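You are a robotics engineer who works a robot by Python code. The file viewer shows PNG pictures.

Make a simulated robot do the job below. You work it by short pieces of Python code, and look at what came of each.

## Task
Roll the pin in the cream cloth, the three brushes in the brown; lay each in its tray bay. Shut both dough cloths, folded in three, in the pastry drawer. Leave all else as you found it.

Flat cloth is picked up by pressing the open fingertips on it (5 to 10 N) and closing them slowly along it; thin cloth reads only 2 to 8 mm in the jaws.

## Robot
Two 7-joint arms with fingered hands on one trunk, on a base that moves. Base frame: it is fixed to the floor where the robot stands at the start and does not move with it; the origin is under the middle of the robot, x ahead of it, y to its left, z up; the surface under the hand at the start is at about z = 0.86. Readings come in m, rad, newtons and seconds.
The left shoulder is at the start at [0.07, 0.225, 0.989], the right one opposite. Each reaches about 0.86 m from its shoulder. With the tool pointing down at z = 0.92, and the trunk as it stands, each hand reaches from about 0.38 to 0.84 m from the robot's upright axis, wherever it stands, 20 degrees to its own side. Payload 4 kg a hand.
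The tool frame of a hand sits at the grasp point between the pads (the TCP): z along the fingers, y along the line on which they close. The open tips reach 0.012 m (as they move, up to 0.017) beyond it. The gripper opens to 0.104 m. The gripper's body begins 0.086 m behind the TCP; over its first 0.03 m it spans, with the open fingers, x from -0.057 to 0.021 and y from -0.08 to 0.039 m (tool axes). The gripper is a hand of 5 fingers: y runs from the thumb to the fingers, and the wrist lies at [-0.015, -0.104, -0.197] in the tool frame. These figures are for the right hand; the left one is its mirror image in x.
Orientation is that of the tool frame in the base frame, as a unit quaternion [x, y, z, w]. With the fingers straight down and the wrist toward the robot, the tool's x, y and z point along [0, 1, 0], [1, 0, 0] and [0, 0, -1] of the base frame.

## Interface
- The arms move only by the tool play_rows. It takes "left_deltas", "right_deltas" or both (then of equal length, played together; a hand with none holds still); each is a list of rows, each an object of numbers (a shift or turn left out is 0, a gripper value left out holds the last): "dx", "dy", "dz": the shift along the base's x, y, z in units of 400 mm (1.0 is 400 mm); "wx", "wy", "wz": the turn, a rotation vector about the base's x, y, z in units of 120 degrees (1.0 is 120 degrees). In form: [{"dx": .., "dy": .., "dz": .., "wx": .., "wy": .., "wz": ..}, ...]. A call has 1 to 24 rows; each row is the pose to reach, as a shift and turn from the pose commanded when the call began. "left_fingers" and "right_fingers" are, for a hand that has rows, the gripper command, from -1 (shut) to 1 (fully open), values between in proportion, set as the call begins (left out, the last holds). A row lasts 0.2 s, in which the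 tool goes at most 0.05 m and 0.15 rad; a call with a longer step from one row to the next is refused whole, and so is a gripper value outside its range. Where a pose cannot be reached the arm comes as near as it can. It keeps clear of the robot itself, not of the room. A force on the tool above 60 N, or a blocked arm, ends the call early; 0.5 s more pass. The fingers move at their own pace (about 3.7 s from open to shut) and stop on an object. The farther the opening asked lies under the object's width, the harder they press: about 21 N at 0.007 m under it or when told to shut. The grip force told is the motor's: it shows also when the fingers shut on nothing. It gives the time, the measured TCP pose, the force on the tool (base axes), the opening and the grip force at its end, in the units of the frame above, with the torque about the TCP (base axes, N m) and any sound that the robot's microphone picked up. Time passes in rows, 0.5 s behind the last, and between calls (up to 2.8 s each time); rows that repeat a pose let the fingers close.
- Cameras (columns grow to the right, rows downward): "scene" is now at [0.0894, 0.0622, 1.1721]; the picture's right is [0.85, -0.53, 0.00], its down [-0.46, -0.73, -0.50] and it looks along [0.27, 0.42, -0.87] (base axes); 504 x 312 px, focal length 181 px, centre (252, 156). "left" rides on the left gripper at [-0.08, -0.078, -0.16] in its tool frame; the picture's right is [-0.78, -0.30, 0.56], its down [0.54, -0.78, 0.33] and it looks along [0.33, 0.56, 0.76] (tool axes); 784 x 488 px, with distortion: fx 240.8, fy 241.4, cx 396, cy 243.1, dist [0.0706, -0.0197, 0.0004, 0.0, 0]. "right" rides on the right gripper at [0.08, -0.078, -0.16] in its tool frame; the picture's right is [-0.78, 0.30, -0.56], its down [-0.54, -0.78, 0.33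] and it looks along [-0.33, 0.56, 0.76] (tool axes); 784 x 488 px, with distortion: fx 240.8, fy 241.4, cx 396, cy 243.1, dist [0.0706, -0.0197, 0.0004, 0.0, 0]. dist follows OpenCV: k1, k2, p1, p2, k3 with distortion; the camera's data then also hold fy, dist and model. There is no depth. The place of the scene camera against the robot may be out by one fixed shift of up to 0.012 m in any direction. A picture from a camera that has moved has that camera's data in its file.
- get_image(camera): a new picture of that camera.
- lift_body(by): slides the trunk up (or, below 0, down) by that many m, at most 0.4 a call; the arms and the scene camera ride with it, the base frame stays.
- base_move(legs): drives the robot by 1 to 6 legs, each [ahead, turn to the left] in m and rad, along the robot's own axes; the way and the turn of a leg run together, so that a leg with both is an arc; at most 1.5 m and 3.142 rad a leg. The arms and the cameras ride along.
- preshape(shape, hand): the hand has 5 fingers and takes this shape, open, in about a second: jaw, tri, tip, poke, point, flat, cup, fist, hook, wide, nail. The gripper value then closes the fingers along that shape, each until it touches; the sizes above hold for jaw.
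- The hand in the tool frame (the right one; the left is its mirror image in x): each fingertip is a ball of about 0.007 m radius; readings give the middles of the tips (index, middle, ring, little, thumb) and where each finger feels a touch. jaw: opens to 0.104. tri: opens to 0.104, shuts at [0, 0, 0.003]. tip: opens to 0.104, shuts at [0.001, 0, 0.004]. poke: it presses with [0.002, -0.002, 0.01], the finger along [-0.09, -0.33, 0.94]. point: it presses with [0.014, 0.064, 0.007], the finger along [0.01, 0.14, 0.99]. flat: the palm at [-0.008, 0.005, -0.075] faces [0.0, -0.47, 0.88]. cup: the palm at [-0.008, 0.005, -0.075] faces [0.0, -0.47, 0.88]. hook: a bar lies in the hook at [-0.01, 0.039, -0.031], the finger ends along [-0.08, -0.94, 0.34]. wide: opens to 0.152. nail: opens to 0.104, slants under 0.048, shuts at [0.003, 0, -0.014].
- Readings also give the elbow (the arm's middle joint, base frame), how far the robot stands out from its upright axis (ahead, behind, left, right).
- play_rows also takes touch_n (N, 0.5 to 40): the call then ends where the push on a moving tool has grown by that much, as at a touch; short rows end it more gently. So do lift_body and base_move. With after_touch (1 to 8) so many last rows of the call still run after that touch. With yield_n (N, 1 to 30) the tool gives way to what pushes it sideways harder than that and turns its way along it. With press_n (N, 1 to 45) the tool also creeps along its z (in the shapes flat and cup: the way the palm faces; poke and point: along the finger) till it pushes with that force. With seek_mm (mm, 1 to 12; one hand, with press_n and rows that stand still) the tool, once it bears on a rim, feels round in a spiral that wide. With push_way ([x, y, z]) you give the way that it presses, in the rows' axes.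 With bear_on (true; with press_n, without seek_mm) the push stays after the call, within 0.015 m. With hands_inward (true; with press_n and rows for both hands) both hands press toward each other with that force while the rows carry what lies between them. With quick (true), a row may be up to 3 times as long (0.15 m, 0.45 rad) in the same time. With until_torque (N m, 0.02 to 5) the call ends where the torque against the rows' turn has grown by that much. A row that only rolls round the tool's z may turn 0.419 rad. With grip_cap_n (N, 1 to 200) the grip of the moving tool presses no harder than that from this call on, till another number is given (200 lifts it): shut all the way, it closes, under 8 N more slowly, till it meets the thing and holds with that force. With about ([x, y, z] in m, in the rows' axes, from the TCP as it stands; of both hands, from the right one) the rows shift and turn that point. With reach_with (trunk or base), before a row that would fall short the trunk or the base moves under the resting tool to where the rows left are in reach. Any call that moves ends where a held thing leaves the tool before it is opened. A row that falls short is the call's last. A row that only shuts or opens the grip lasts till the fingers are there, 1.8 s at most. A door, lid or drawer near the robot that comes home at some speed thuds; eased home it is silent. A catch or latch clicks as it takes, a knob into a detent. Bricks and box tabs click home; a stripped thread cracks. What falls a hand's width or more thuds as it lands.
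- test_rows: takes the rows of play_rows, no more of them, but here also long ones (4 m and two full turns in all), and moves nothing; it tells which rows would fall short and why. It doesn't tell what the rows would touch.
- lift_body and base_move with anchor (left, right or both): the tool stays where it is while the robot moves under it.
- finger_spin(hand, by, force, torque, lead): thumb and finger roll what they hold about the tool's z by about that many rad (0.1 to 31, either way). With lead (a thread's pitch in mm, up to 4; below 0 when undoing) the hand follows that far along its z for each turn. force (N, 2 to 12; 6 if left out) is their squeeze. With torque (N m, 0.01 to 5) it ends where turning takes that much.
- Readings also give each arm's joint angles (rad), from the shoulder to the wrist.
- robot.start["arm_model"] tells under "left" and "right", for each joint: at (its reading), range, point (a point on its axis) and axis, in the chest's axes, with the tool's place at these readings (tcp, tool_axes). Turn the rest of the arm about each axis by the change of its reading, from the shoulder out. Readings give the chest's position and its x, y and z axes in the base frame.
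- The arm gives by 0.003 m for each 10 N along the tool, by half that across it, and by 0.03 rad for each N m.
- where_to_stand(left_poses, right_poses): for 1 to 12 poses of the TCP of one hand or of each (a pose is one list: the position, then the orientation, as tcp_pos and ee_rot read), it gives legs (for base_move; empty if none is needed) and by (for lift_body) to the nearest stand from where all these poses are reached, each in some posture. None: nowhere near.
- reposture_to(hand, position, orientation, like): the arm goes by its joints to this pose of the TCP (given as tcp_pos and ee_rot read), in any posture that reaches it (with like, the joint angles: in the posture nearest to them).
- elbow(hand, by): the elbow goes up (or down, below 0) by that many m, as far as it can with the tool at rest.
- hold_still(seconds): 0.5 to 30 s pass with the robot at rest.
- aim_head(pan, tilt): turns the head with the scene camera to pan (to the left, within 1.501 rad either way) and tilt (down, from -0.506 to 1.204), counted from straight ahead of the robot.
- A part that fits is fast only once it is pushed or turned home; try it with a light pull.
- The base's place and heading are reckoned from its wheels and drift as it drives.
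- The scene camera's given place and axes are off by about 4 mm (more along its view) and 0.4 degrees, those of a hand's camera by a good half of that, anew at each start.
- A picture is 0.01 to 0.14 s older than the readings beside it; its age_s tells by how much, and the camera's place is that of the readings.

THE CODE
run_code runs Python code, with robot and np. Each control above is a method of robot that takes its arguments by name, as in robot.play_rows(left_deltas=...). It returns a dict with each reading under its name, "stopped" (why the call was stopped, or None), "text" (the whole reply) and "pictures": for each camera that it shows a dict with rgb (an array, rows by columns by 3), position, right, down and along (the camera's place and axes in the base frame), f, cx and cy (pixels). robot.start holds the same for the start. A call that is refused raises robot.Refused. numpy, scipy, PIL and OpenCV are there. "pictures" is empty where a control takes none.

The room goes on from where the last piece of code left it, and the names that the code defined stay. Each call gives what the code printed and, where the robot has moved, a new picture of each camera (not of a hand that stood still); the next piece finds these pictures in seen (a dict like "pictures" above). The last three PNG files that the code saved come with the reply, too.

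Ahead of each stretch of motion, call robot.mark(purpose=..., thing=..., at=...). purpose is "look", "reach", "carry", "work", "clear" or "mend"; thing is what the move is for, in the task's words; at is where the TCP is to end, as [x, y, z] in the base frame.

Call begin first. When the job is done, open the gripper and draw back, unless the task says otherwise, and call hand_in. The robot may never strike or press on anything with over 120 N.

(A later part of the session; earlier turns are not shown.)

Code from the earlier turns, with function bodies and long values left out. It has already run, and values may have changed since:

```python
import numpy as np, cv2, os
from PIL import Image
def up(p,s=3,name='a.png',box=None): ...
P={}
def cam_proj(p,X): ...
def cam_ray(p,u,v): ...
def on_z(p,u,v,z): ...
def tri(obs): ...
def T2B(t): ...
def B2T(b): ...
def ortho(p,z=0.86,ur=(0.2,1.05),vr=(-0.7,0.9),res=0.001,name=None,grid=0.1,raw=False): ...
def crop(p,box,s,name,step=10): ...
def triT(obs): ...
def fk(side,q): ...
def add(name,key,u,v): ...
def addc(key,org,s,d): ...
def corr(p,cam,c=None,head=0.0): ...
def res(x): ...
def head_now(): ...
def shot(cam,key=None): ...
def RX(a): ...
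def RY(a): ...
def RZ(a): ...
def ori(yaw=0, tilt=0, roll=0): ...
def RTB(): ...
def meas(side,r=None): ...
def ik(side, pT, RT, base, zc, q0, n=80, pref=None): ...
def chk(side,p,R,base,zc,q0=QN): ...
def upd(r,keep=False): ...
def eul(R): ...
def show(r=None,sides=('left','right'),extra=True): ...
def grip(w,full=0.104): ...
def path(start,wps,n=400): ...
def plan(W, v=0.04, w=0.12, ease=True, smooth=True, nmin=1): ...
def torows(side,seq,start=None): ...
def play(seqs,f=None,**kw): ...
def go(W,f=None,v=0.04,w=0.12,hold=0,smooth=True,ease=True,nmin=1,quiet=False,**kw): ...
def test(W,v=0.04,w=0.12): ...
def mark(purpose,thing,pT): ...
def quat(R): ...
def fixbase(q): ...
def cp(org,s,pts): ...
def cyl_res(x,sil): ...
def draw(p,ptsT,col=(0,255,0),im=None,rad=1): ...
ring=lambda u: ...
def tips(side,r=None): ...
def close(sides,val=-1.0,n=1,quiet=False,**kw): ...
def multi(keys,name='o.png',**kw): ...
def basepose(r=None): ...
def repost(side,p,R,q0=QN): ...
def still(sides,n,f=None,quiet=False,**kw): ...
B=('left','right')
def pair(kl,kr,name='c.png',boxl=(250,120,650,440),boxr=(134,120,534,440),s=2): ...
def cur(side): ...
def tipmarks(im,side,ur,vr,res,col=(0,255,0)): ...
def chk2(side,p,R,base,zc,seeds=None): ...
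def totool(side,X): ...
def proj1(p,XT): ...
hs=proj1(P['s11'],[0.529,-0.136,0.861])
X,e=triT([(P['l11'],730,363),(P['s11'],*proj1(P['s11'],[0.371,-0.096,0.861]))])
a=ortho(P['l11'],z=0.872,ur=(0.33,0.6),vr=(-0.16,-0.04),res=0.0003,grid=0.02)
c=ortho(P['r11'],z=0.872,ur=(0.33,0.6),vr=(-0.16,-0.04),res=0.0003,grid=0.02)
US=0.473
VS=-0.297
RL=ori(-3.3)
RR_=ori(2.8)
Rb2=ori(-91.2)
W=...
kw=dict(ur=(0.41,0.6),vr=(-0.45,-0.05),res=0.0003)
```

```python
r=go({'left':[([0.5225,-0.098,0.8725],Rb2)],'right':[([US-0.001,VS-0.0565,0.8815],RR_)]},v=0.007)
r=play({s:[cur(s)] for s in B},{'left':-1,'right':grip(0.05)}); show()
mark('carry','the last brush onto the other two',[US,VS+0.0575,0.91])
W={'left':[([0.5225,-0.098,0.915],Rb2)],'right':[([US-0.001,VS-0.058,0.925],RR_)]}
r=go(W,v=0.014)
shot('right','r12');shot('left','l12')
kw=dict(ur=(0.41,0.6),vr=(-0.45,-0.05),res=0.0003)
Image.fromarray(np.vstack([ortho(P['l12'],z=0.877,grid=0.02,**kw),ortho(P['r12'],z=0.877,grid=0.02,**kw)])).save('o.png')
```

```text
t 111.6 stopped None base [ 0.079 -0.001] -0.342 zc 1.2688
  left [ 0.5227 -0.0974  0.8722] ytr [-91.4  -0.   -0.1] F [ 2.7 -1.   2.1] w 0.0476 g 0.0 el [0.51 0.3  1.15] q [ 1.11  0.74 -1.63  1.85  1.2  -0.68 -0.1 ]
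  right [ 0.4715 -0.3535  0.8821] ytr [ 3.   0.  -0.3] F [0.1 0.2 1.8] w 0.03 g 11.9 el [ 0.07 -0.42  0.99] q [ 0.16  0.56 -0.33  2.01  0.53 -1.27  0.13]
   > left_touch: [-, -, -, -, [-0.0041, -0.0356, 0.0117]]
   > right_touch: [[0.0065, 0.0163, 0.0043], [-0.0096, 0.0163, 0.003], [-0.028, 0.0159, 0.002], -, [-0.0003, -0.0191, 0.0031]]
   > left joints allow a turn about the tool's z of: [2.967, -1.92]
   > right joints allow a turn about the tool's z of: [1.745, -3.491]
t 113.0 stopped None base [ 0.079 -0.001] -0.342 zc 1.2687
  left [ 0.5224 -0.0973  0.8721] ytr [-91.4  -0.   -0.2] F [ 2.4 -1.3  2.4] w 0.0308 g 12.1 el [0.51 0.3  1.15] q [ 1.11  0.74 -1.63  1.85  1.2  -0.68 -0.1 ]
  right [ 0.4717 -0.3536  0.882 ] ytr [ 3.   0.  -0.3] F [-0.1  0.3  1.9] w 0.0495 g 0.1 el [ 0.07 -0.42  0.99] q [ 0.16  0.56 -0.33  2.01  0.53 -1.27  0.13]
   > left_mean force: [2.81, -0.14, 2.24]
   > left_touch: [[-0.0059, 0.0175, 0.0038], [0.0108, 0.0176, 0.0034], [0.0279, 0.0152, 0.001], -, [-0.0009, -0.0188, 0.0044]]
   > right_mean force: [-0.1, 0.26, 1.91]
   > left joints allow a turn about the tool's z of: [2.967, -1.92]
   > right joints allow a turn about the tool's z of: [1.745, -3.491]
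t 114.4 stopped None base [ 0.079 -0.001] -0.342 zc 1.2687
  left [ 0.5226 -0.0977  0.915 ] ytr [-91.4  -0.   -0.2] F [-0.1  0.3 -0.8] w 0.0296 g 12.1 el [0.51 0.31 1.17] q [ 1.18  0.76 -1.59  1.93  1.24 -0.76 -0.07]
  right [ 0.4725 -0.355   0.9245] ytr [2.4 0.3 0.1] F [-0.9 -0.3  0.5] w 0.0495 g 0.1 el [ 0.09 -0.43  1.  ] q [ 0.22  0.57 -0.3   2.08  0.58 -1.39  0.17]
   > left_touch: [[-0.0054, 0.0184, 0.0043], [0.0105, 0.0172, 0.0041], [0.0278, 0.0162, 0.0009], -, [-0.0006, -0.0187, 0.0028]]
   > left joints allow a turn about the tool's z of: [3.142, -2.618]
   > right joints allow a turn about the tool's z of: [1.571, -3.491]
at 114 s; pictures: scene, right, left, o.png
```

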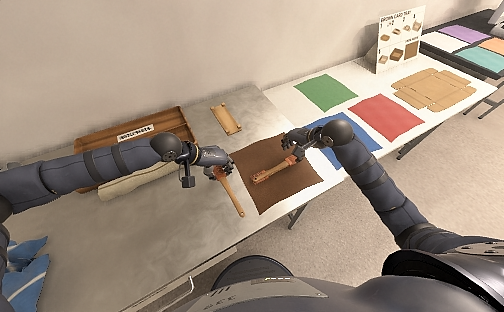

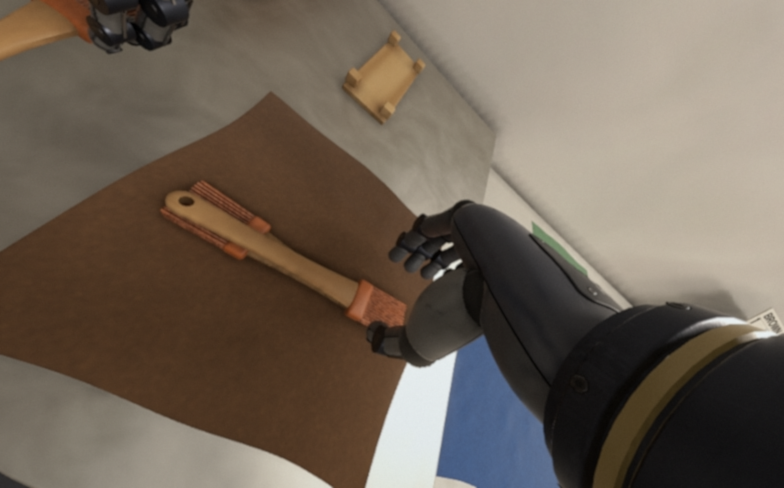

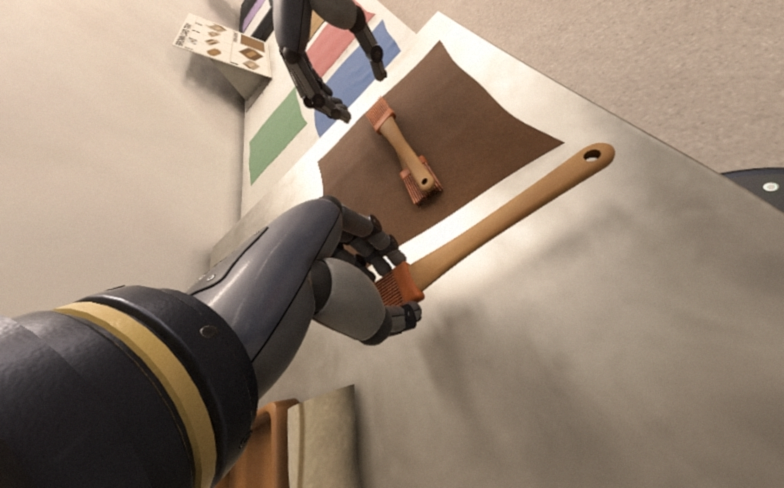

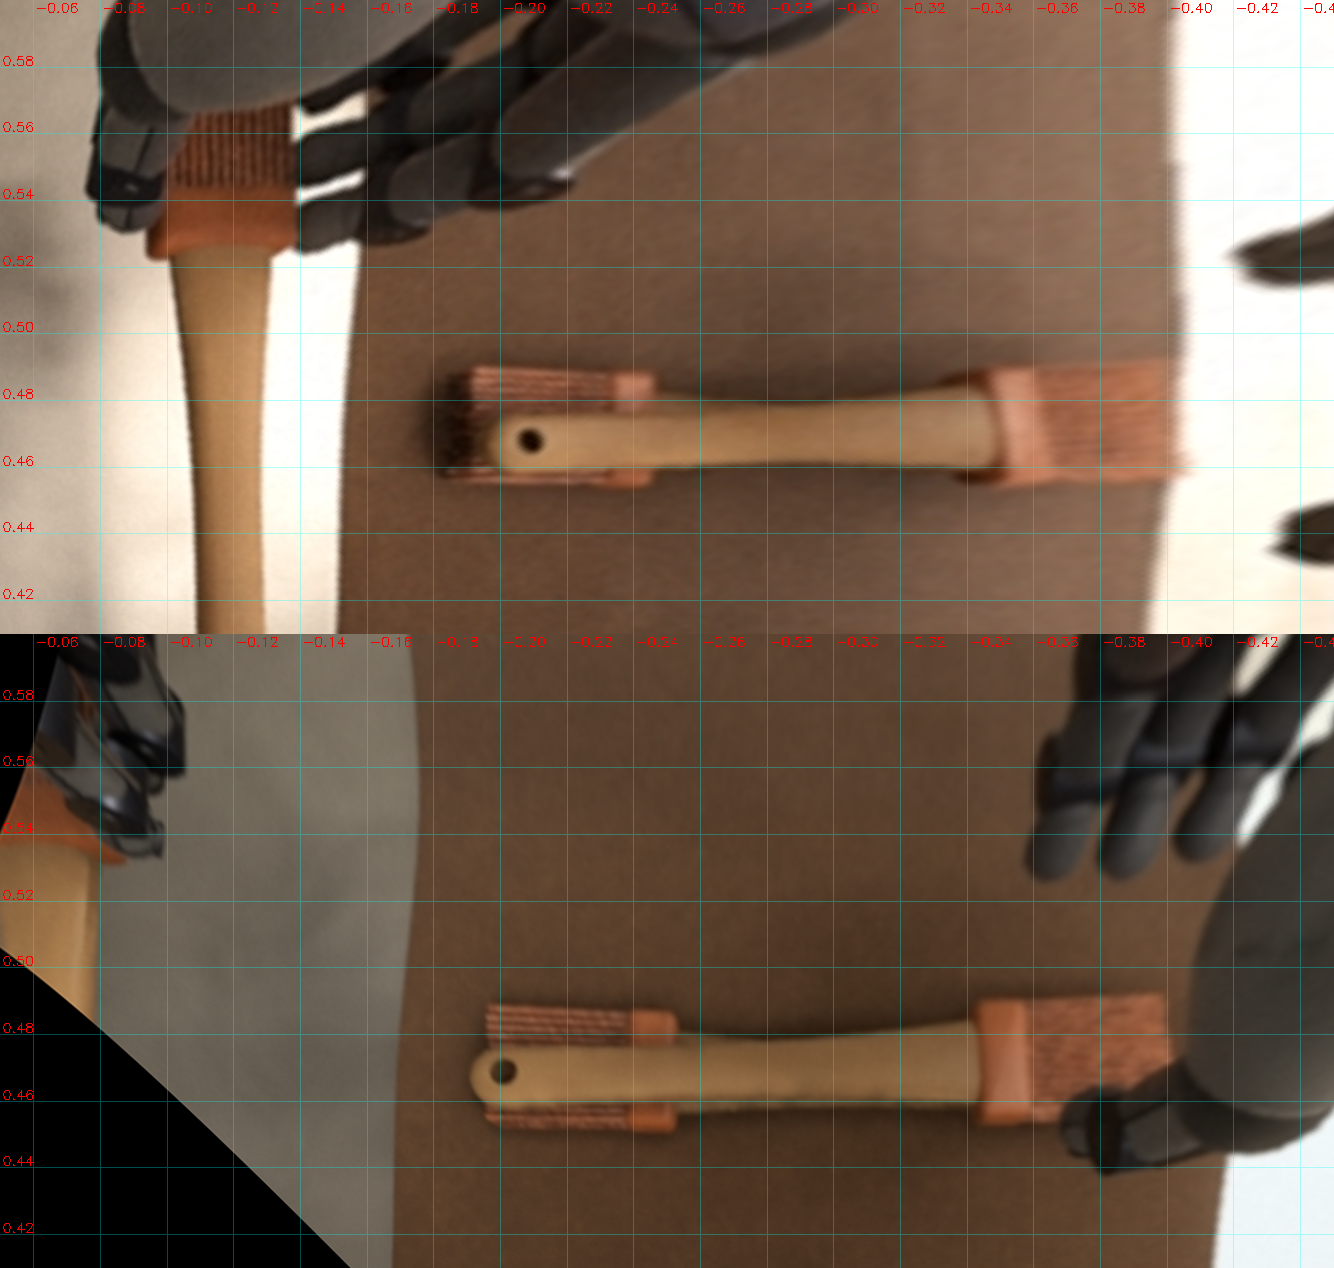

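```python
def intool(side,p,u,v,zt):
    pp,R=meas(side); o=R.T@(B2T(p['position'])-pp); d=R.T@B2T(cam_ray(p,u,v)); return (o+d*(zt-o[2])/d[2]).round(4)
h=intool('left',P['l12'],593,155.5,0.009); print(h)
yawL=-np.degrees((h[1]+0.001-0.003)/0.153); print(yawL)
RL=ori(yawL)
W={'left':[([0.505,-0.14,0.93],ori(-60)),([0.4695,VS+0.0565,0.912],RL)],'right':[([0.43,-0.45,0.93],ori(35)),([0.375,-0.50,0.93],ori(90))]}
test(W)
r=go(W,v=0.03,w=0.125)
shot('right','r12');shot('left','l12')
print(triT([(P['l12'],593,155.5)]+[(P['l12'],593,155.5)]) if 0 else '')
p,R=meas('left'); print('hole',p+R@h)
kw=dict(ur=(0.41,0.55),vr=(-0.45,-0.15),res=0.0003)
Image.fromarray(np.vstack([ortho(P['l12'],z=0.88,grid=0.02,**kw),ortho(P['r12'],z=0.88,grid=0.02,**kw)])).save('o.png')
```

```text
[-0.1527  0.0127  0.009 ]
-4.006959743725366
TEST 14 every row is in reach
left fingertips at the last pose, as now bent (base frame): [[0.545, -0.075, 0.908], [0.541, -0.06, 0.908], [0.535, -0.044, 0.912], [0.528, -0.03, 0.924], [0.499, -0.083, 0.909]]
right fingertips at the last pose, as now bent (base frame): [[0.5, -0.324, 0.926], [0.516, -0.318, 0.926], [0.532, -0.312, 0.929], [0.546, -0.306, 0.942], [0.527, -0.383, 0.928]]
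t 117.7 stopped None base [ 0.079 -0.001] -0.342 zc 1.2681
  left [ 0.469  -0.2409  0.9123] ytr [-3.7  0.   0.3] F [ 1.9 -1.1 -0.9] w 0.0289 g 12.0 el [0.46 0.07 1.07] q [ 0.91 -0.02 -1.44  1.67  0.26 -1.89  1.7 ]
  right [ 0.3752 -0.5008  0.9304] ytr [90.1 -0.4 -0.1] F [ 0.7 -1.5  1.1] w 0.0495 g 0.0 el [ 0.09 -0.52  1.1 ] q [ 0.51  0.93 -0.39  1.45  1.64 -1.8  -1.67]
   > left_touch: [[-0.0066, 0.0172, 0.0044], [0.0112, 0.017, 0.0038], [0.0283, 0.0156, 0.0009], -, [0.0002, -0.0194, 0.0025]]
   > left joints allow a turn about the tool's z of: [3.84, -1.222]
   > right joints allow a turn about the tool's z of: [2.967, -1.745]

hole [ 0.4718 -0.394   0.9025]
at 118 s; pictures: scene, right, left, o.png
```

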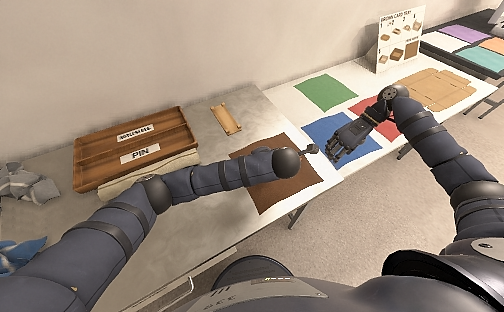

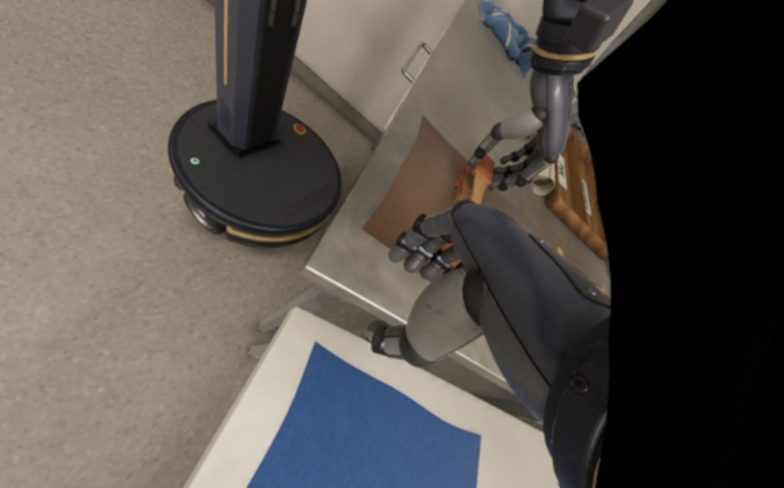

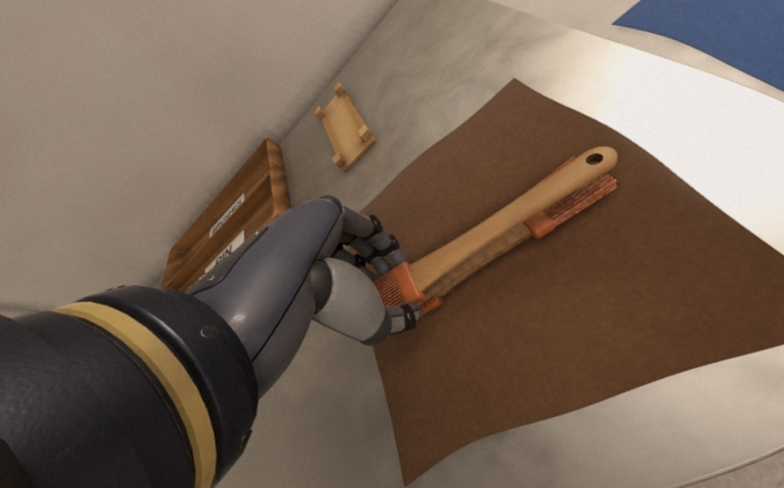

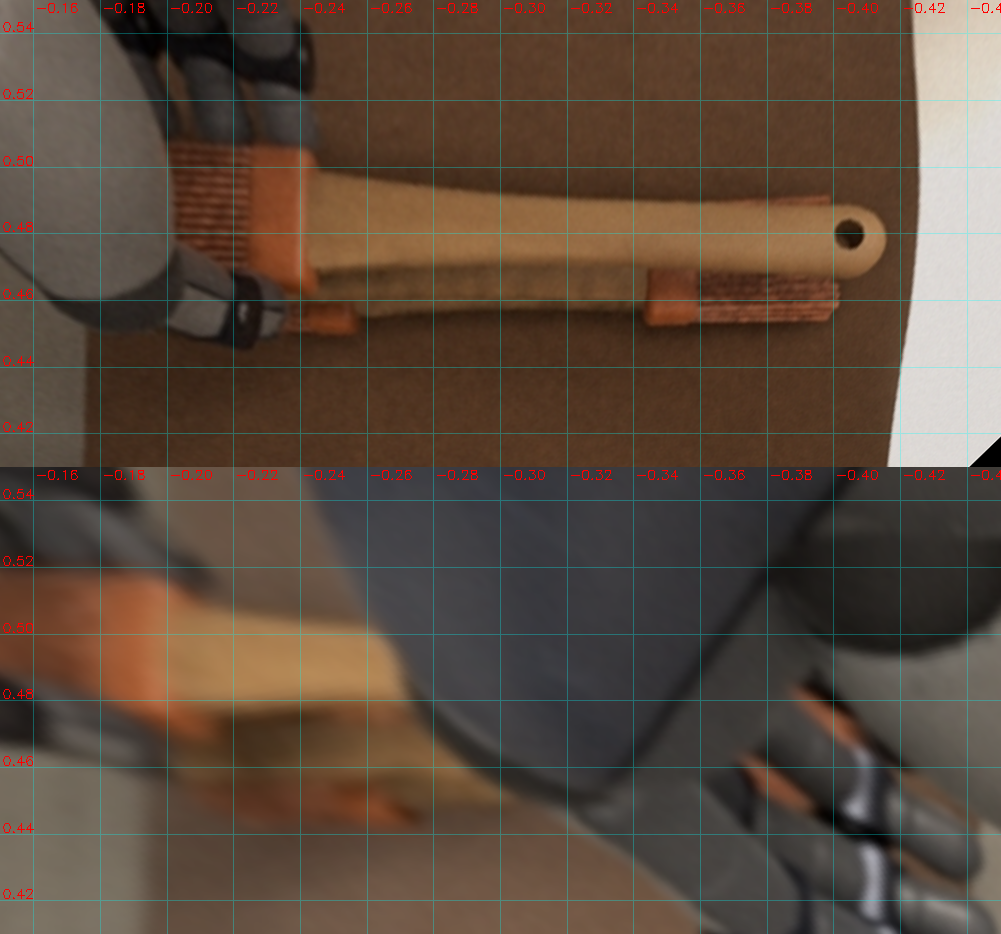

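```python
r=go({'left':[([0.4695,VS+0.0565,0.8915],RL)]},v=0.006)
mark('clear','the third brush',[0.4695,VS+0.0565,0.93])
r=close(('left',),grip(0.05),grip_cap_n=200,quiet=True)
mark('reach','the near corners of the brown cloth',[0.37,-0.198,0.905])
W={'left':[([0.4695,VS+0.06,0.93],RL),([0.41,-0.20,0.93],ori(-50)),([0.372,-0.198,0.905],ori(-90))],
   'right':[([0.375,-0.50,0.93],ori(90)),([0.372,-0.46,0.925],ori(90)),([0.368,-0.39,0.905],ori(90))]}
test(W)
r=go(W,v=0.03,w=0.125,grip_cap_n=200)
shot('right','r13');shot('left','l13');shot('scene','s13')
kw=dict(ur=(0.31,0.55),vr=(-0.48,-0.12),res=0.0004)
Image.fromarray(np.vstack([tipmarks(ortho(P['l13'],z=0.861,grid=0.02,**kw),'left',**kw),tipmarks(ortho(P['r13'],z=0.861,grid=0.02,**kw),'right',**kw)])).save('o.png')
```

```text
t 119.0 stopped None base [ 0.079 -0.001] -0.342 zc 1.2682
  left [ 0.4701 -0.2412  0.8923] ytr [-4.   0.   0.3] F [-1.  -0.1  0. ] w 0.0289 g 12.2 el [0.45 0.08 1.06] q [ 0.88 -0.02 -1.46  1.63  0.24 -1.84  1.7 ]
   > left_touch: [[-0.0059, 0.0181, 0.0039], [0.0114, 0.0175, 0.0039], [0.0281, 0.0165, 0.0024], -, [0.0004, -0.0195, 0.0027]]
   > left joints allow a turn about the tool's z of: [3.665, -1.222]
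TEST 15 every row is in reach
left fingertips at the last pose, as now bent (base frame): [[0.421, -0.099, 0.901], [0.437, -0.093, 0.9], [0.452, -0.089, 0.904], [0.468, -0.086, 0.916], [0.405, -0.034, 0.902]]
right fingertips at the last pose, as now bent (base frame): [[0.458, -0.221, 0.901], [0.474, -0.216, 0.901], [0.49, -0.209, 0.904], [0.504, -0.203, 0.917], [0.485, -0.281, 0.903]]
t 123.8 stopped None base [ 0.079 -0.001] -0.342 zc 1.2689
  left [ 0.3719 -0.1972  0.9045] ytr [-90.   -0.2  -0.2] F [1.1 0.9 0.1] w 0.0495 g 0.2 el [0.52 0.19 1.12] q [ 1.1   0.37 -1.69  2.05  0.7  -0.98  0.61]
  right [ 0.3677 -0.39    0.9049] ytr [90.  -0.4 -0.1] F [-0.1 -0.2  0.3] w 0.0495 g 0.0 el [ 0.07 -0.5   1.07] q [ 0.35  0.87 -0.42  1.77  1.58 -1.64 -1.42]
   > left joints allow a turn about the tool's z of: [3.491, -2.269]
   > right joints allow a turn about the tool's z of: [3.316, -2.269]
at 124 s; pictures: scene, right, left, o.png
```

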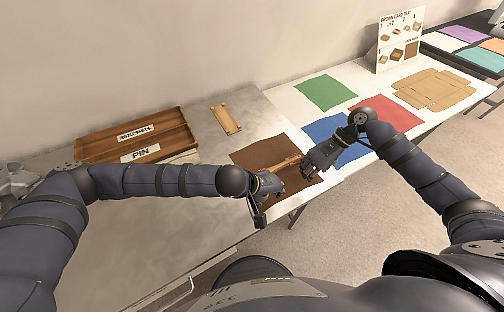

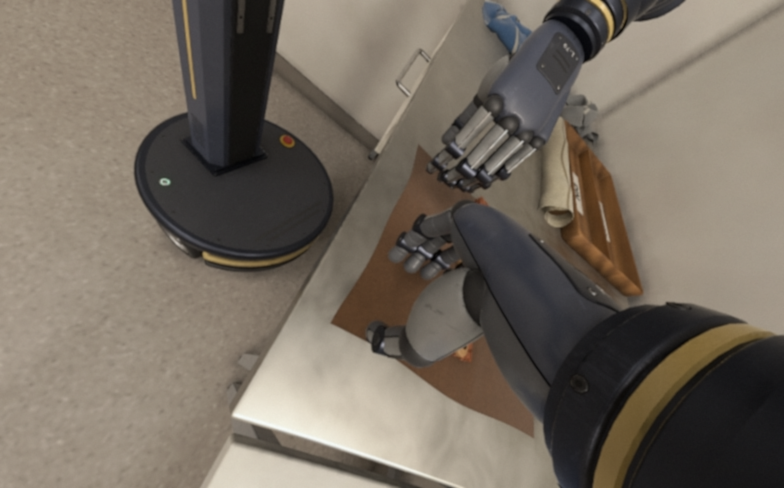

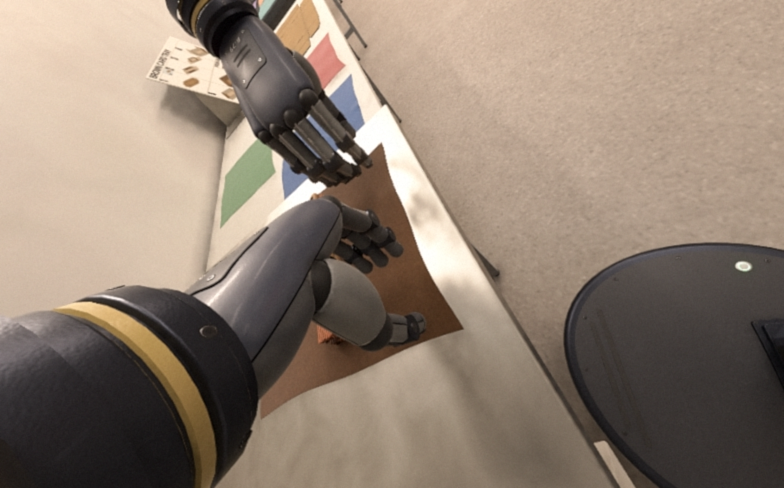

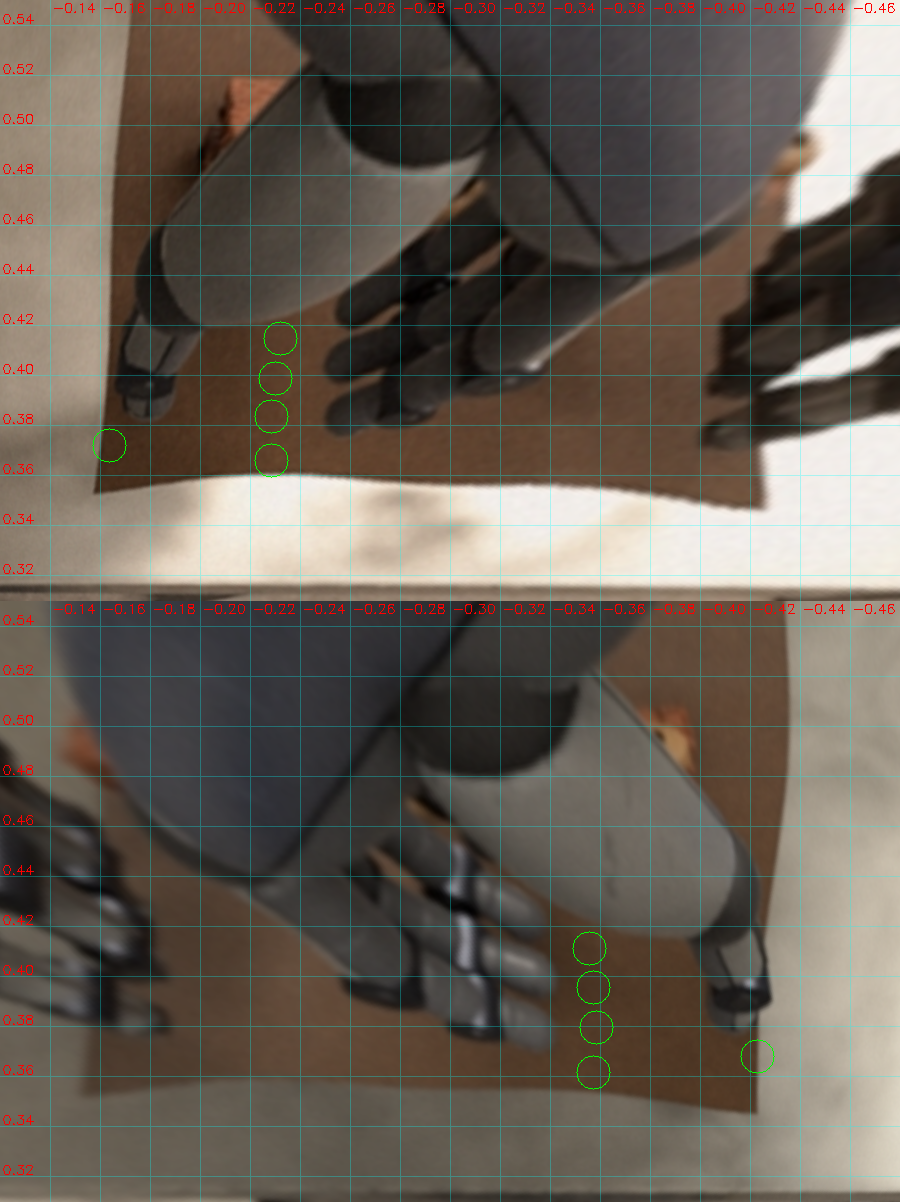

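```python
def pinch(T,w=0.044,press=9,shift=None,z0=0.876,v=0.008,nmove=8,ntot=12):
    # T: side -> (p,R); press open tips down, then close while moving so that the fingers stay put
    sides=tuple(T)
    r=go({s:[([T[s][0][0],T[s][0][1],z0],T[s][1])] for s in sides},f={s:grip(w) for s in sides},v=v,quiet=True)
    r=still(sides,7,press_n=press,quiet=True)
    for s in sides: print(s,'pressed z',meas(s)[0][2].round(4),'F',r[s+'_wrist_force'][2])
    sh=w/2-0.005 if shift is None else shift
    seqs={}
    for s in sides:
        p,R=cur(s); yv=R[:,1].copy(); yv[2]=0; yv/=np.linalg.norm(yv)
        k=sh[s] if isinstance(sh,dict) else sh
        seqs[s]=[(p+yv*k*min(1,(i+1)/nmove),R) for i in range(ntot)]
    r=play(seqs,{s:-1 for s in sides},press_n=press); show(r,sides)
    return r
mark('work','pinch the near corners of the brown cloth',[0.367,-0.365,0.872])
r=pinch({'left':([0.372,-0.2015],ori(-90)),'right':([0.367,-0.382],ori(90))},shift=0.019)
pl,_=cur('left'); pr,_=cur('right')
r=go({'left':[(pl+[0.012,0,0.03],ori(-90))],'right':[(pr+[0.012,0,0.03],ori(90))]},v=0.01)
shot('right','r13');shot('left','l13');shot('scene','s13')
pair('l13','r13',boxl=(260,110,560,410),boxr=(230,110,530,410),s=2.6)
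```

```text
left pressed z 0.8719 F 8.9
right pressed z 0.8724 F 9.9
t 130.1 stopped None base [ 0.079 -0.001] -0.342 zc 1.2689
  left [ 0.3702 -0.2217  0.8726] ytr [-90.2   0.5   0. ] F [ 1.5 -0.3  7.3] w 0.0 g 20.8 el [0.51 0.17 1.1 ] q [ 1.04  0.3  -1.7   1.92  0.65 -0.92  0.59]
  right [ 0.3667 -0.3617  0.8727] ytr [90.   0.2  0.1] F [-1.2  0.2  8.7] w 0.0 g 21.0 el [ 0.07 -0.49  1.05] q [ 0.31  0.82 -0.46  1.77  1.52 -1.58 -1.43]
   > left_mean force: [1.03, 1.9, 9.22]
   > right_mean force: [-0.1, -1.06, 9.61]
   > left joints allow a turn about the tool's z of: [2.618, -1.571]
   > right joints allow a turn about the tool's z of: [3.316, -2.269]
t 131.6 stopped None base [ 0.079 -0.001] -0.342 zc 1.2689
  left [ 0.3844 -0.2207  0.899 ] ytr [-90.   -0.3   0.1] F [-0.5 -2.  -0.8] w 0.0 g 20.9 el [0.52 0.17 1.12] q [ 1.1   0.31 -1.67  1.95  0.74 -0.96  0.56]
  right [ 0.3794 -0.3628  0.9   ] ytr [90.   0.3  0.2] F [-1.  -0.3  1.1] w 0.0 g 20.7 el [ 0.09 -0.49  1.06] q [ 0.37  0.82 -0.46  1.78  1.54 -1.63 -1.37]
   > left joints allow a turn about the tool's z of: [2.793, -1.396]
   > right joints allow a turn about the tool's z of: [3.316, -2.269]
at 132 s; pictures: scene, right, left, c.png
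```

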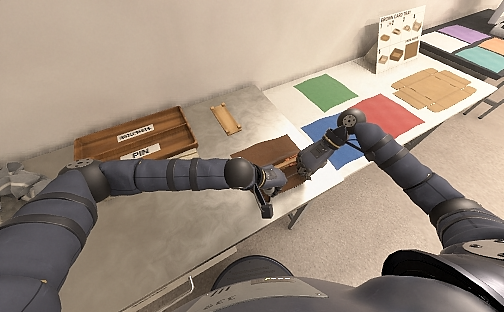

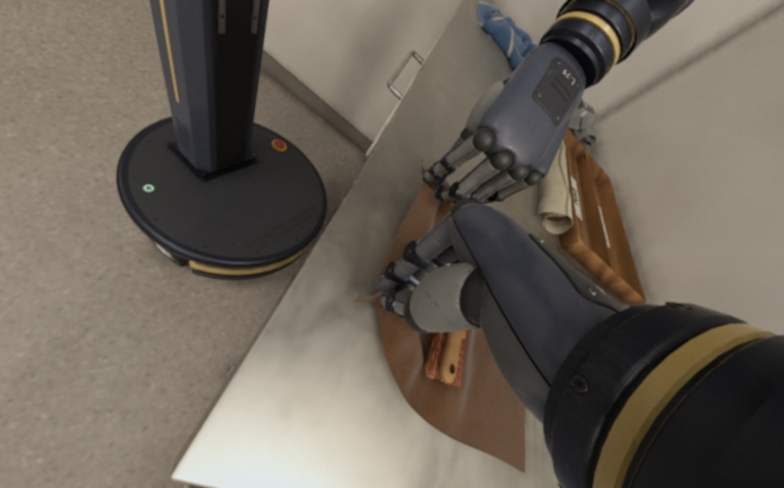

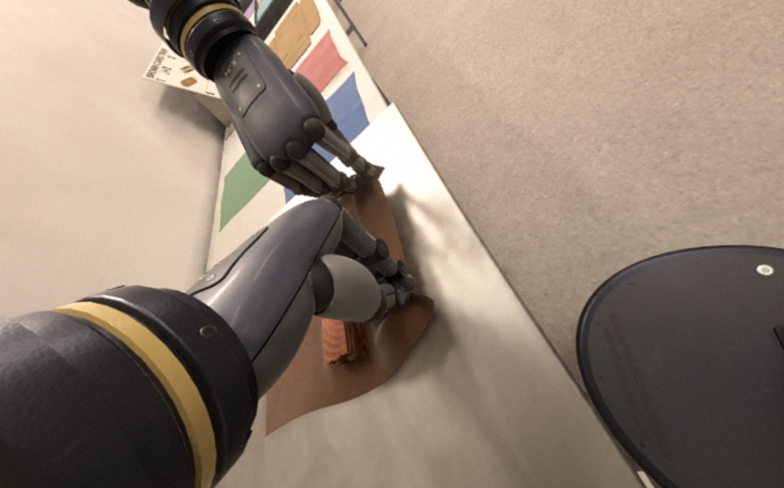

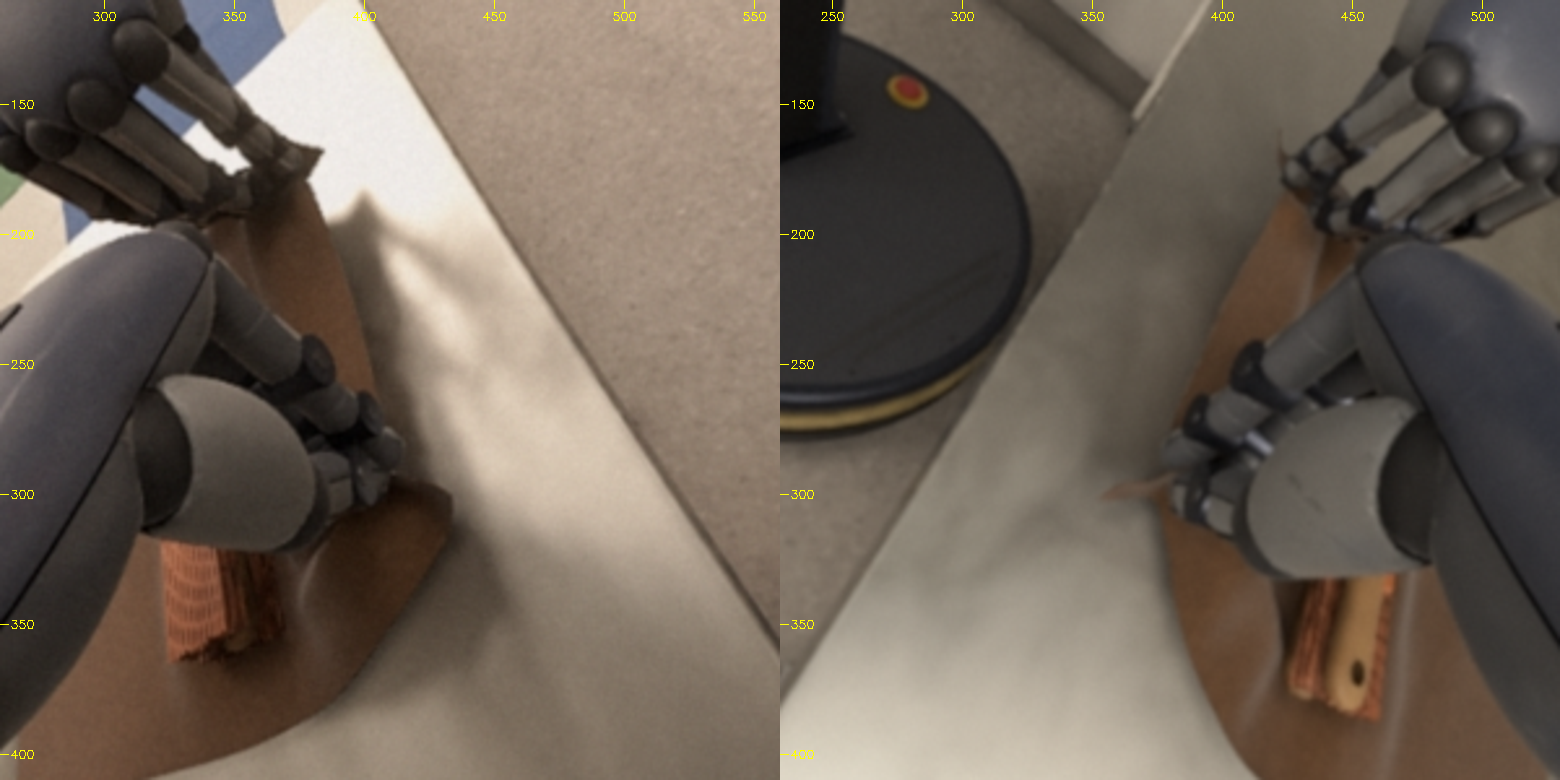

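```python
mark('work','roll the near edge of the brown cloth over the brushes',[0.488,-0.365,0.909])
pth=[(0.41,0.910,0),(0.44,0.917,5),(0.468,0.916,15),(0.488,0.910,25)]
W={'left':[([u,-0.219,z],RY(a)@ori(-90)) for u,z,a in pth],'right':[([u,-0.365,z],RY(a)@ori(90)) for u,z,a in pth]}
test(W)
r=go(W,v=0.012,w=0.07)
shot('right','r13');shot('left','l13');shot('scene','s13')
pair('l13','r13',boxl=(260,110,560,410),boxr=(230,110,530,410),s=2.6)
crop(P['s13'],(210,110,350,230),8,'c2.png');
```

```text
TEST 6 every row is in reach
left fingertips at the last pose, as now bent (base frame): [[0.526, -0.05, 0.91], [0.542, -0.048, 0.899], [0.555, -0.042, 0.898], [0.574, -0.036, 0.902], [0.533, -0.043, 0.905]]
right fingertips at the last pose, as now bent (base frame): [[0.572, -0.187, 0.908], [0.588, -0.183, 0.901], [0.603, -0.18, 0.897], [0.621, -0.171, 0.902], [0.581, -0.193, 0.906]]
t 134.3 stopped None base [ 0.079 -0.001] -0.342 zc 1.2687
  left [ 0.4872 -0.2188  0.9095] ytr [-89.7   0.2 -25.3] F [ 1.9 -2.5  0.1] w 0.0 g 20.9 el [0.52 0.19 1.13] q [ 1.12  0.37 -1.5   1.45  1.75 -0.86 -0.24]
  right [ 0.4878 -0.3645  0.9098] ytr [90.3  0.  24.9] F [ 0.7 -0.4  2.5] w 0.0 g 20.7 el [ 0.28 -0.44  1.11] q [ 0.99  0.44 -0.92  0.9   1.61 -1.89 -1.37]
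   > left joints allow a turn about the tool's z of: [1.396, -2.967]
   > right joints allow a turn about the tool's z of: [4.189, -0.349]
at 135 s; pictures: scene, right, left, c.png, c2.png
```

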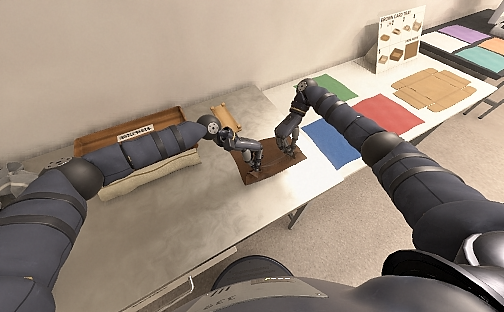

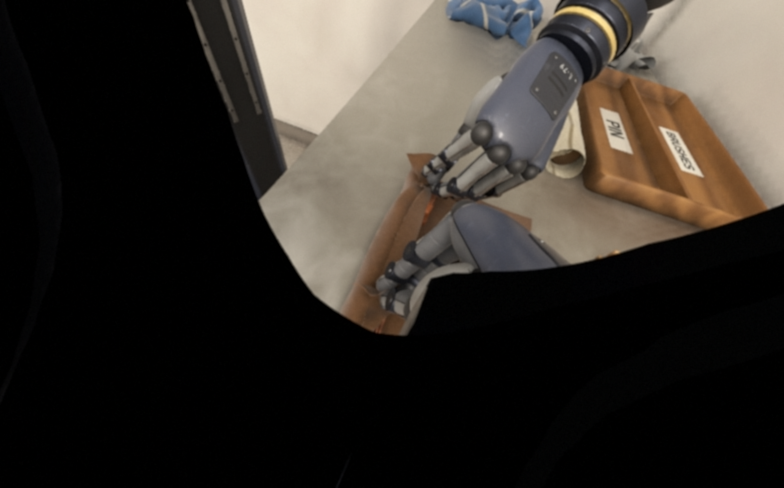

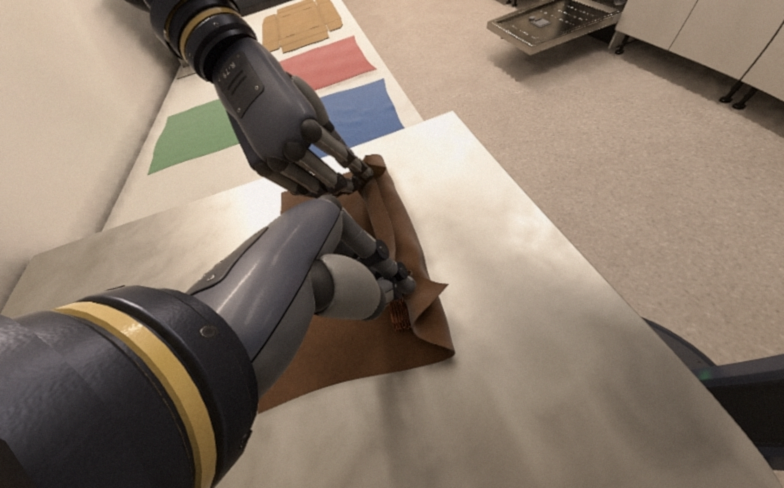

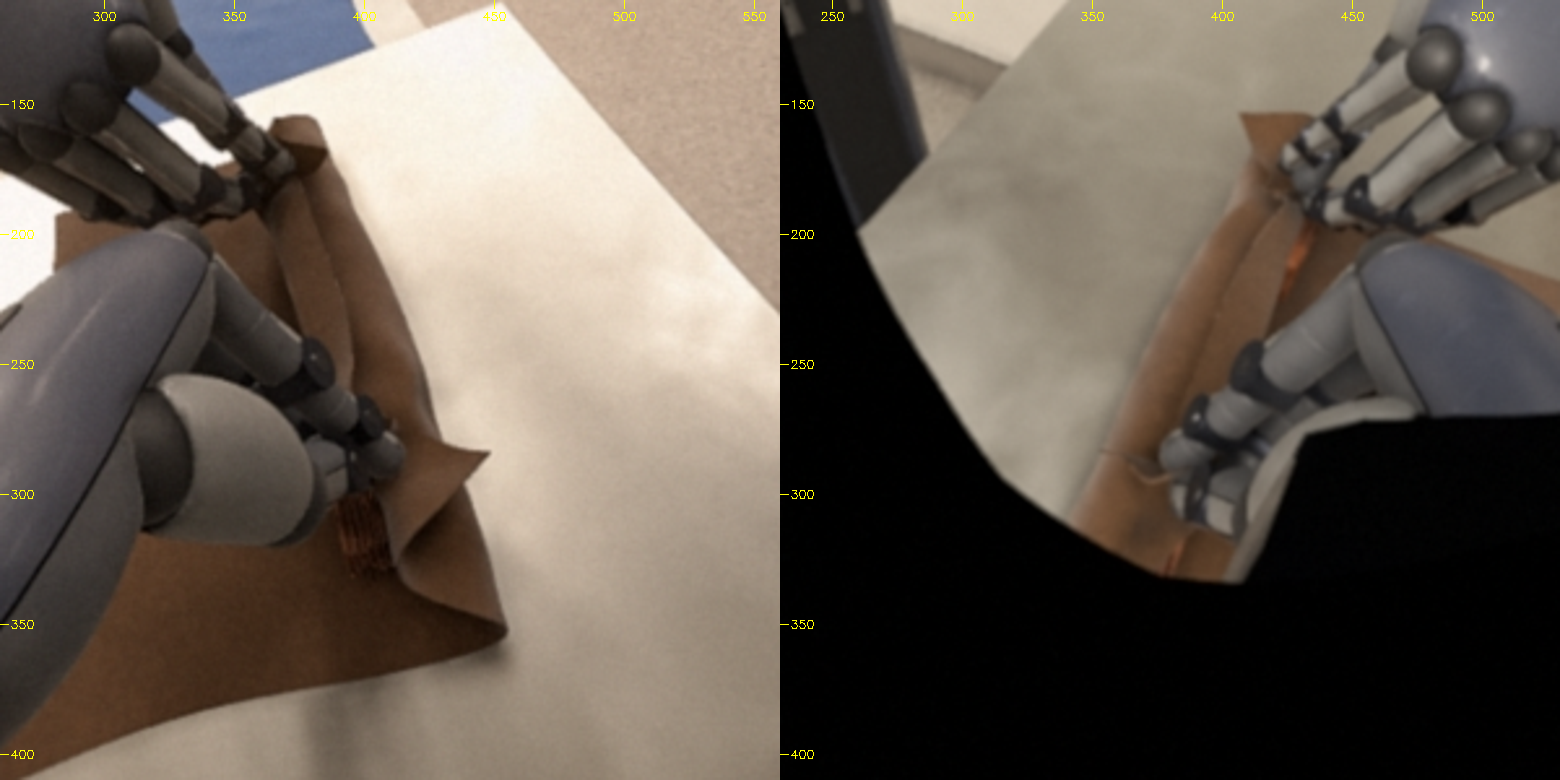

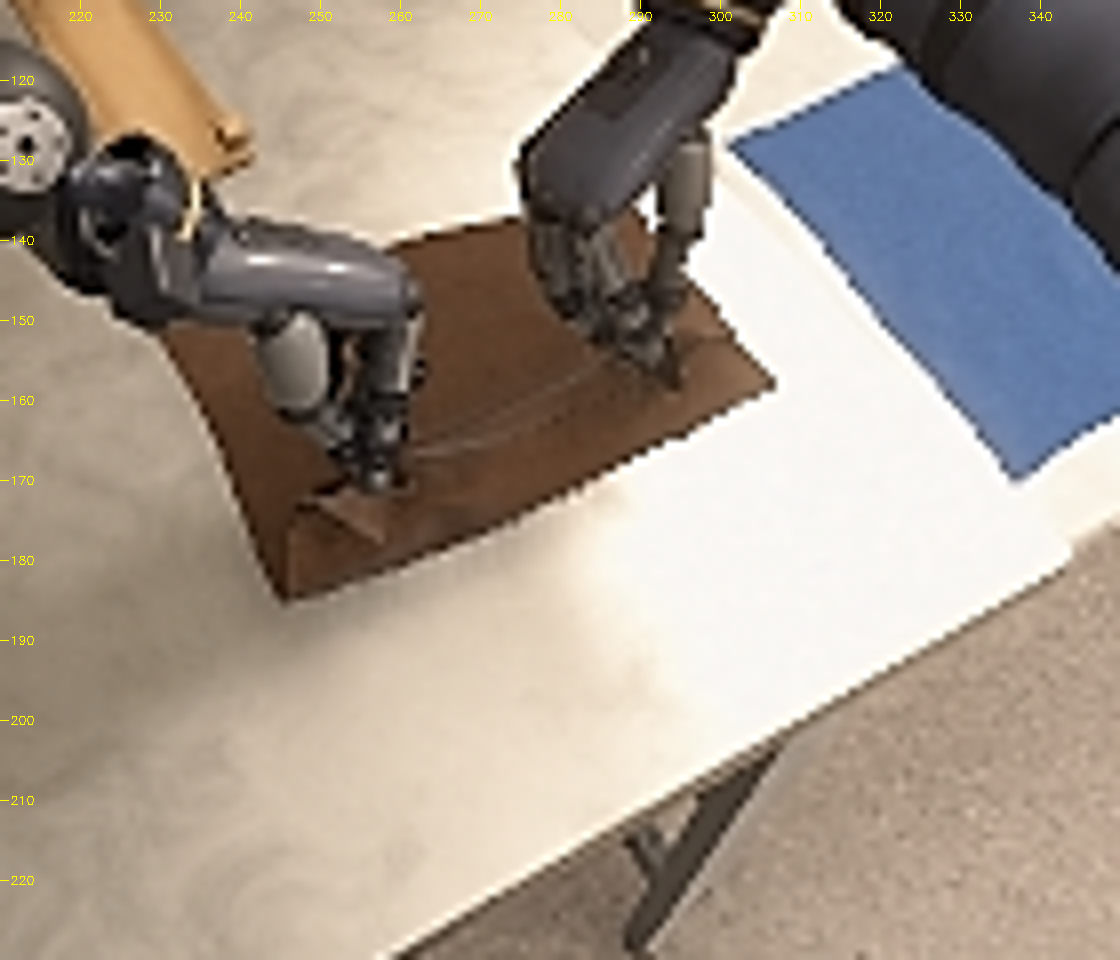

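```python
kw=dict(ur=(0.38,0.65),vr=(-0.48,-0.12),res=0.0004)
Image.fromarray(np.hstack([ortho(P['l13'],z=0.875,grid=0.02,**kw),ortho(P['s13'],z=0.875,grid=0.02,**kw)])).save('o.png')
crop(P['l13'],(330,130,480,390),5,'c1.png',20)
print(triT([(P['l13'],455,353),(P['s13'],245.5,185.2)]), triT([(P['l13'],448.5,284),(P['s13'],257.7,178),(P['r13'],407,153.5)]))
```

```text
(array([ 0.4651, -0.1641,  0.8768]), array([2.4, 0.5])) (array([ 0.452 , -0.2043,  0.9147]), array([1.4, 0.3, 0.2]))
at 135 s; pictures: o.png, c1.png
```

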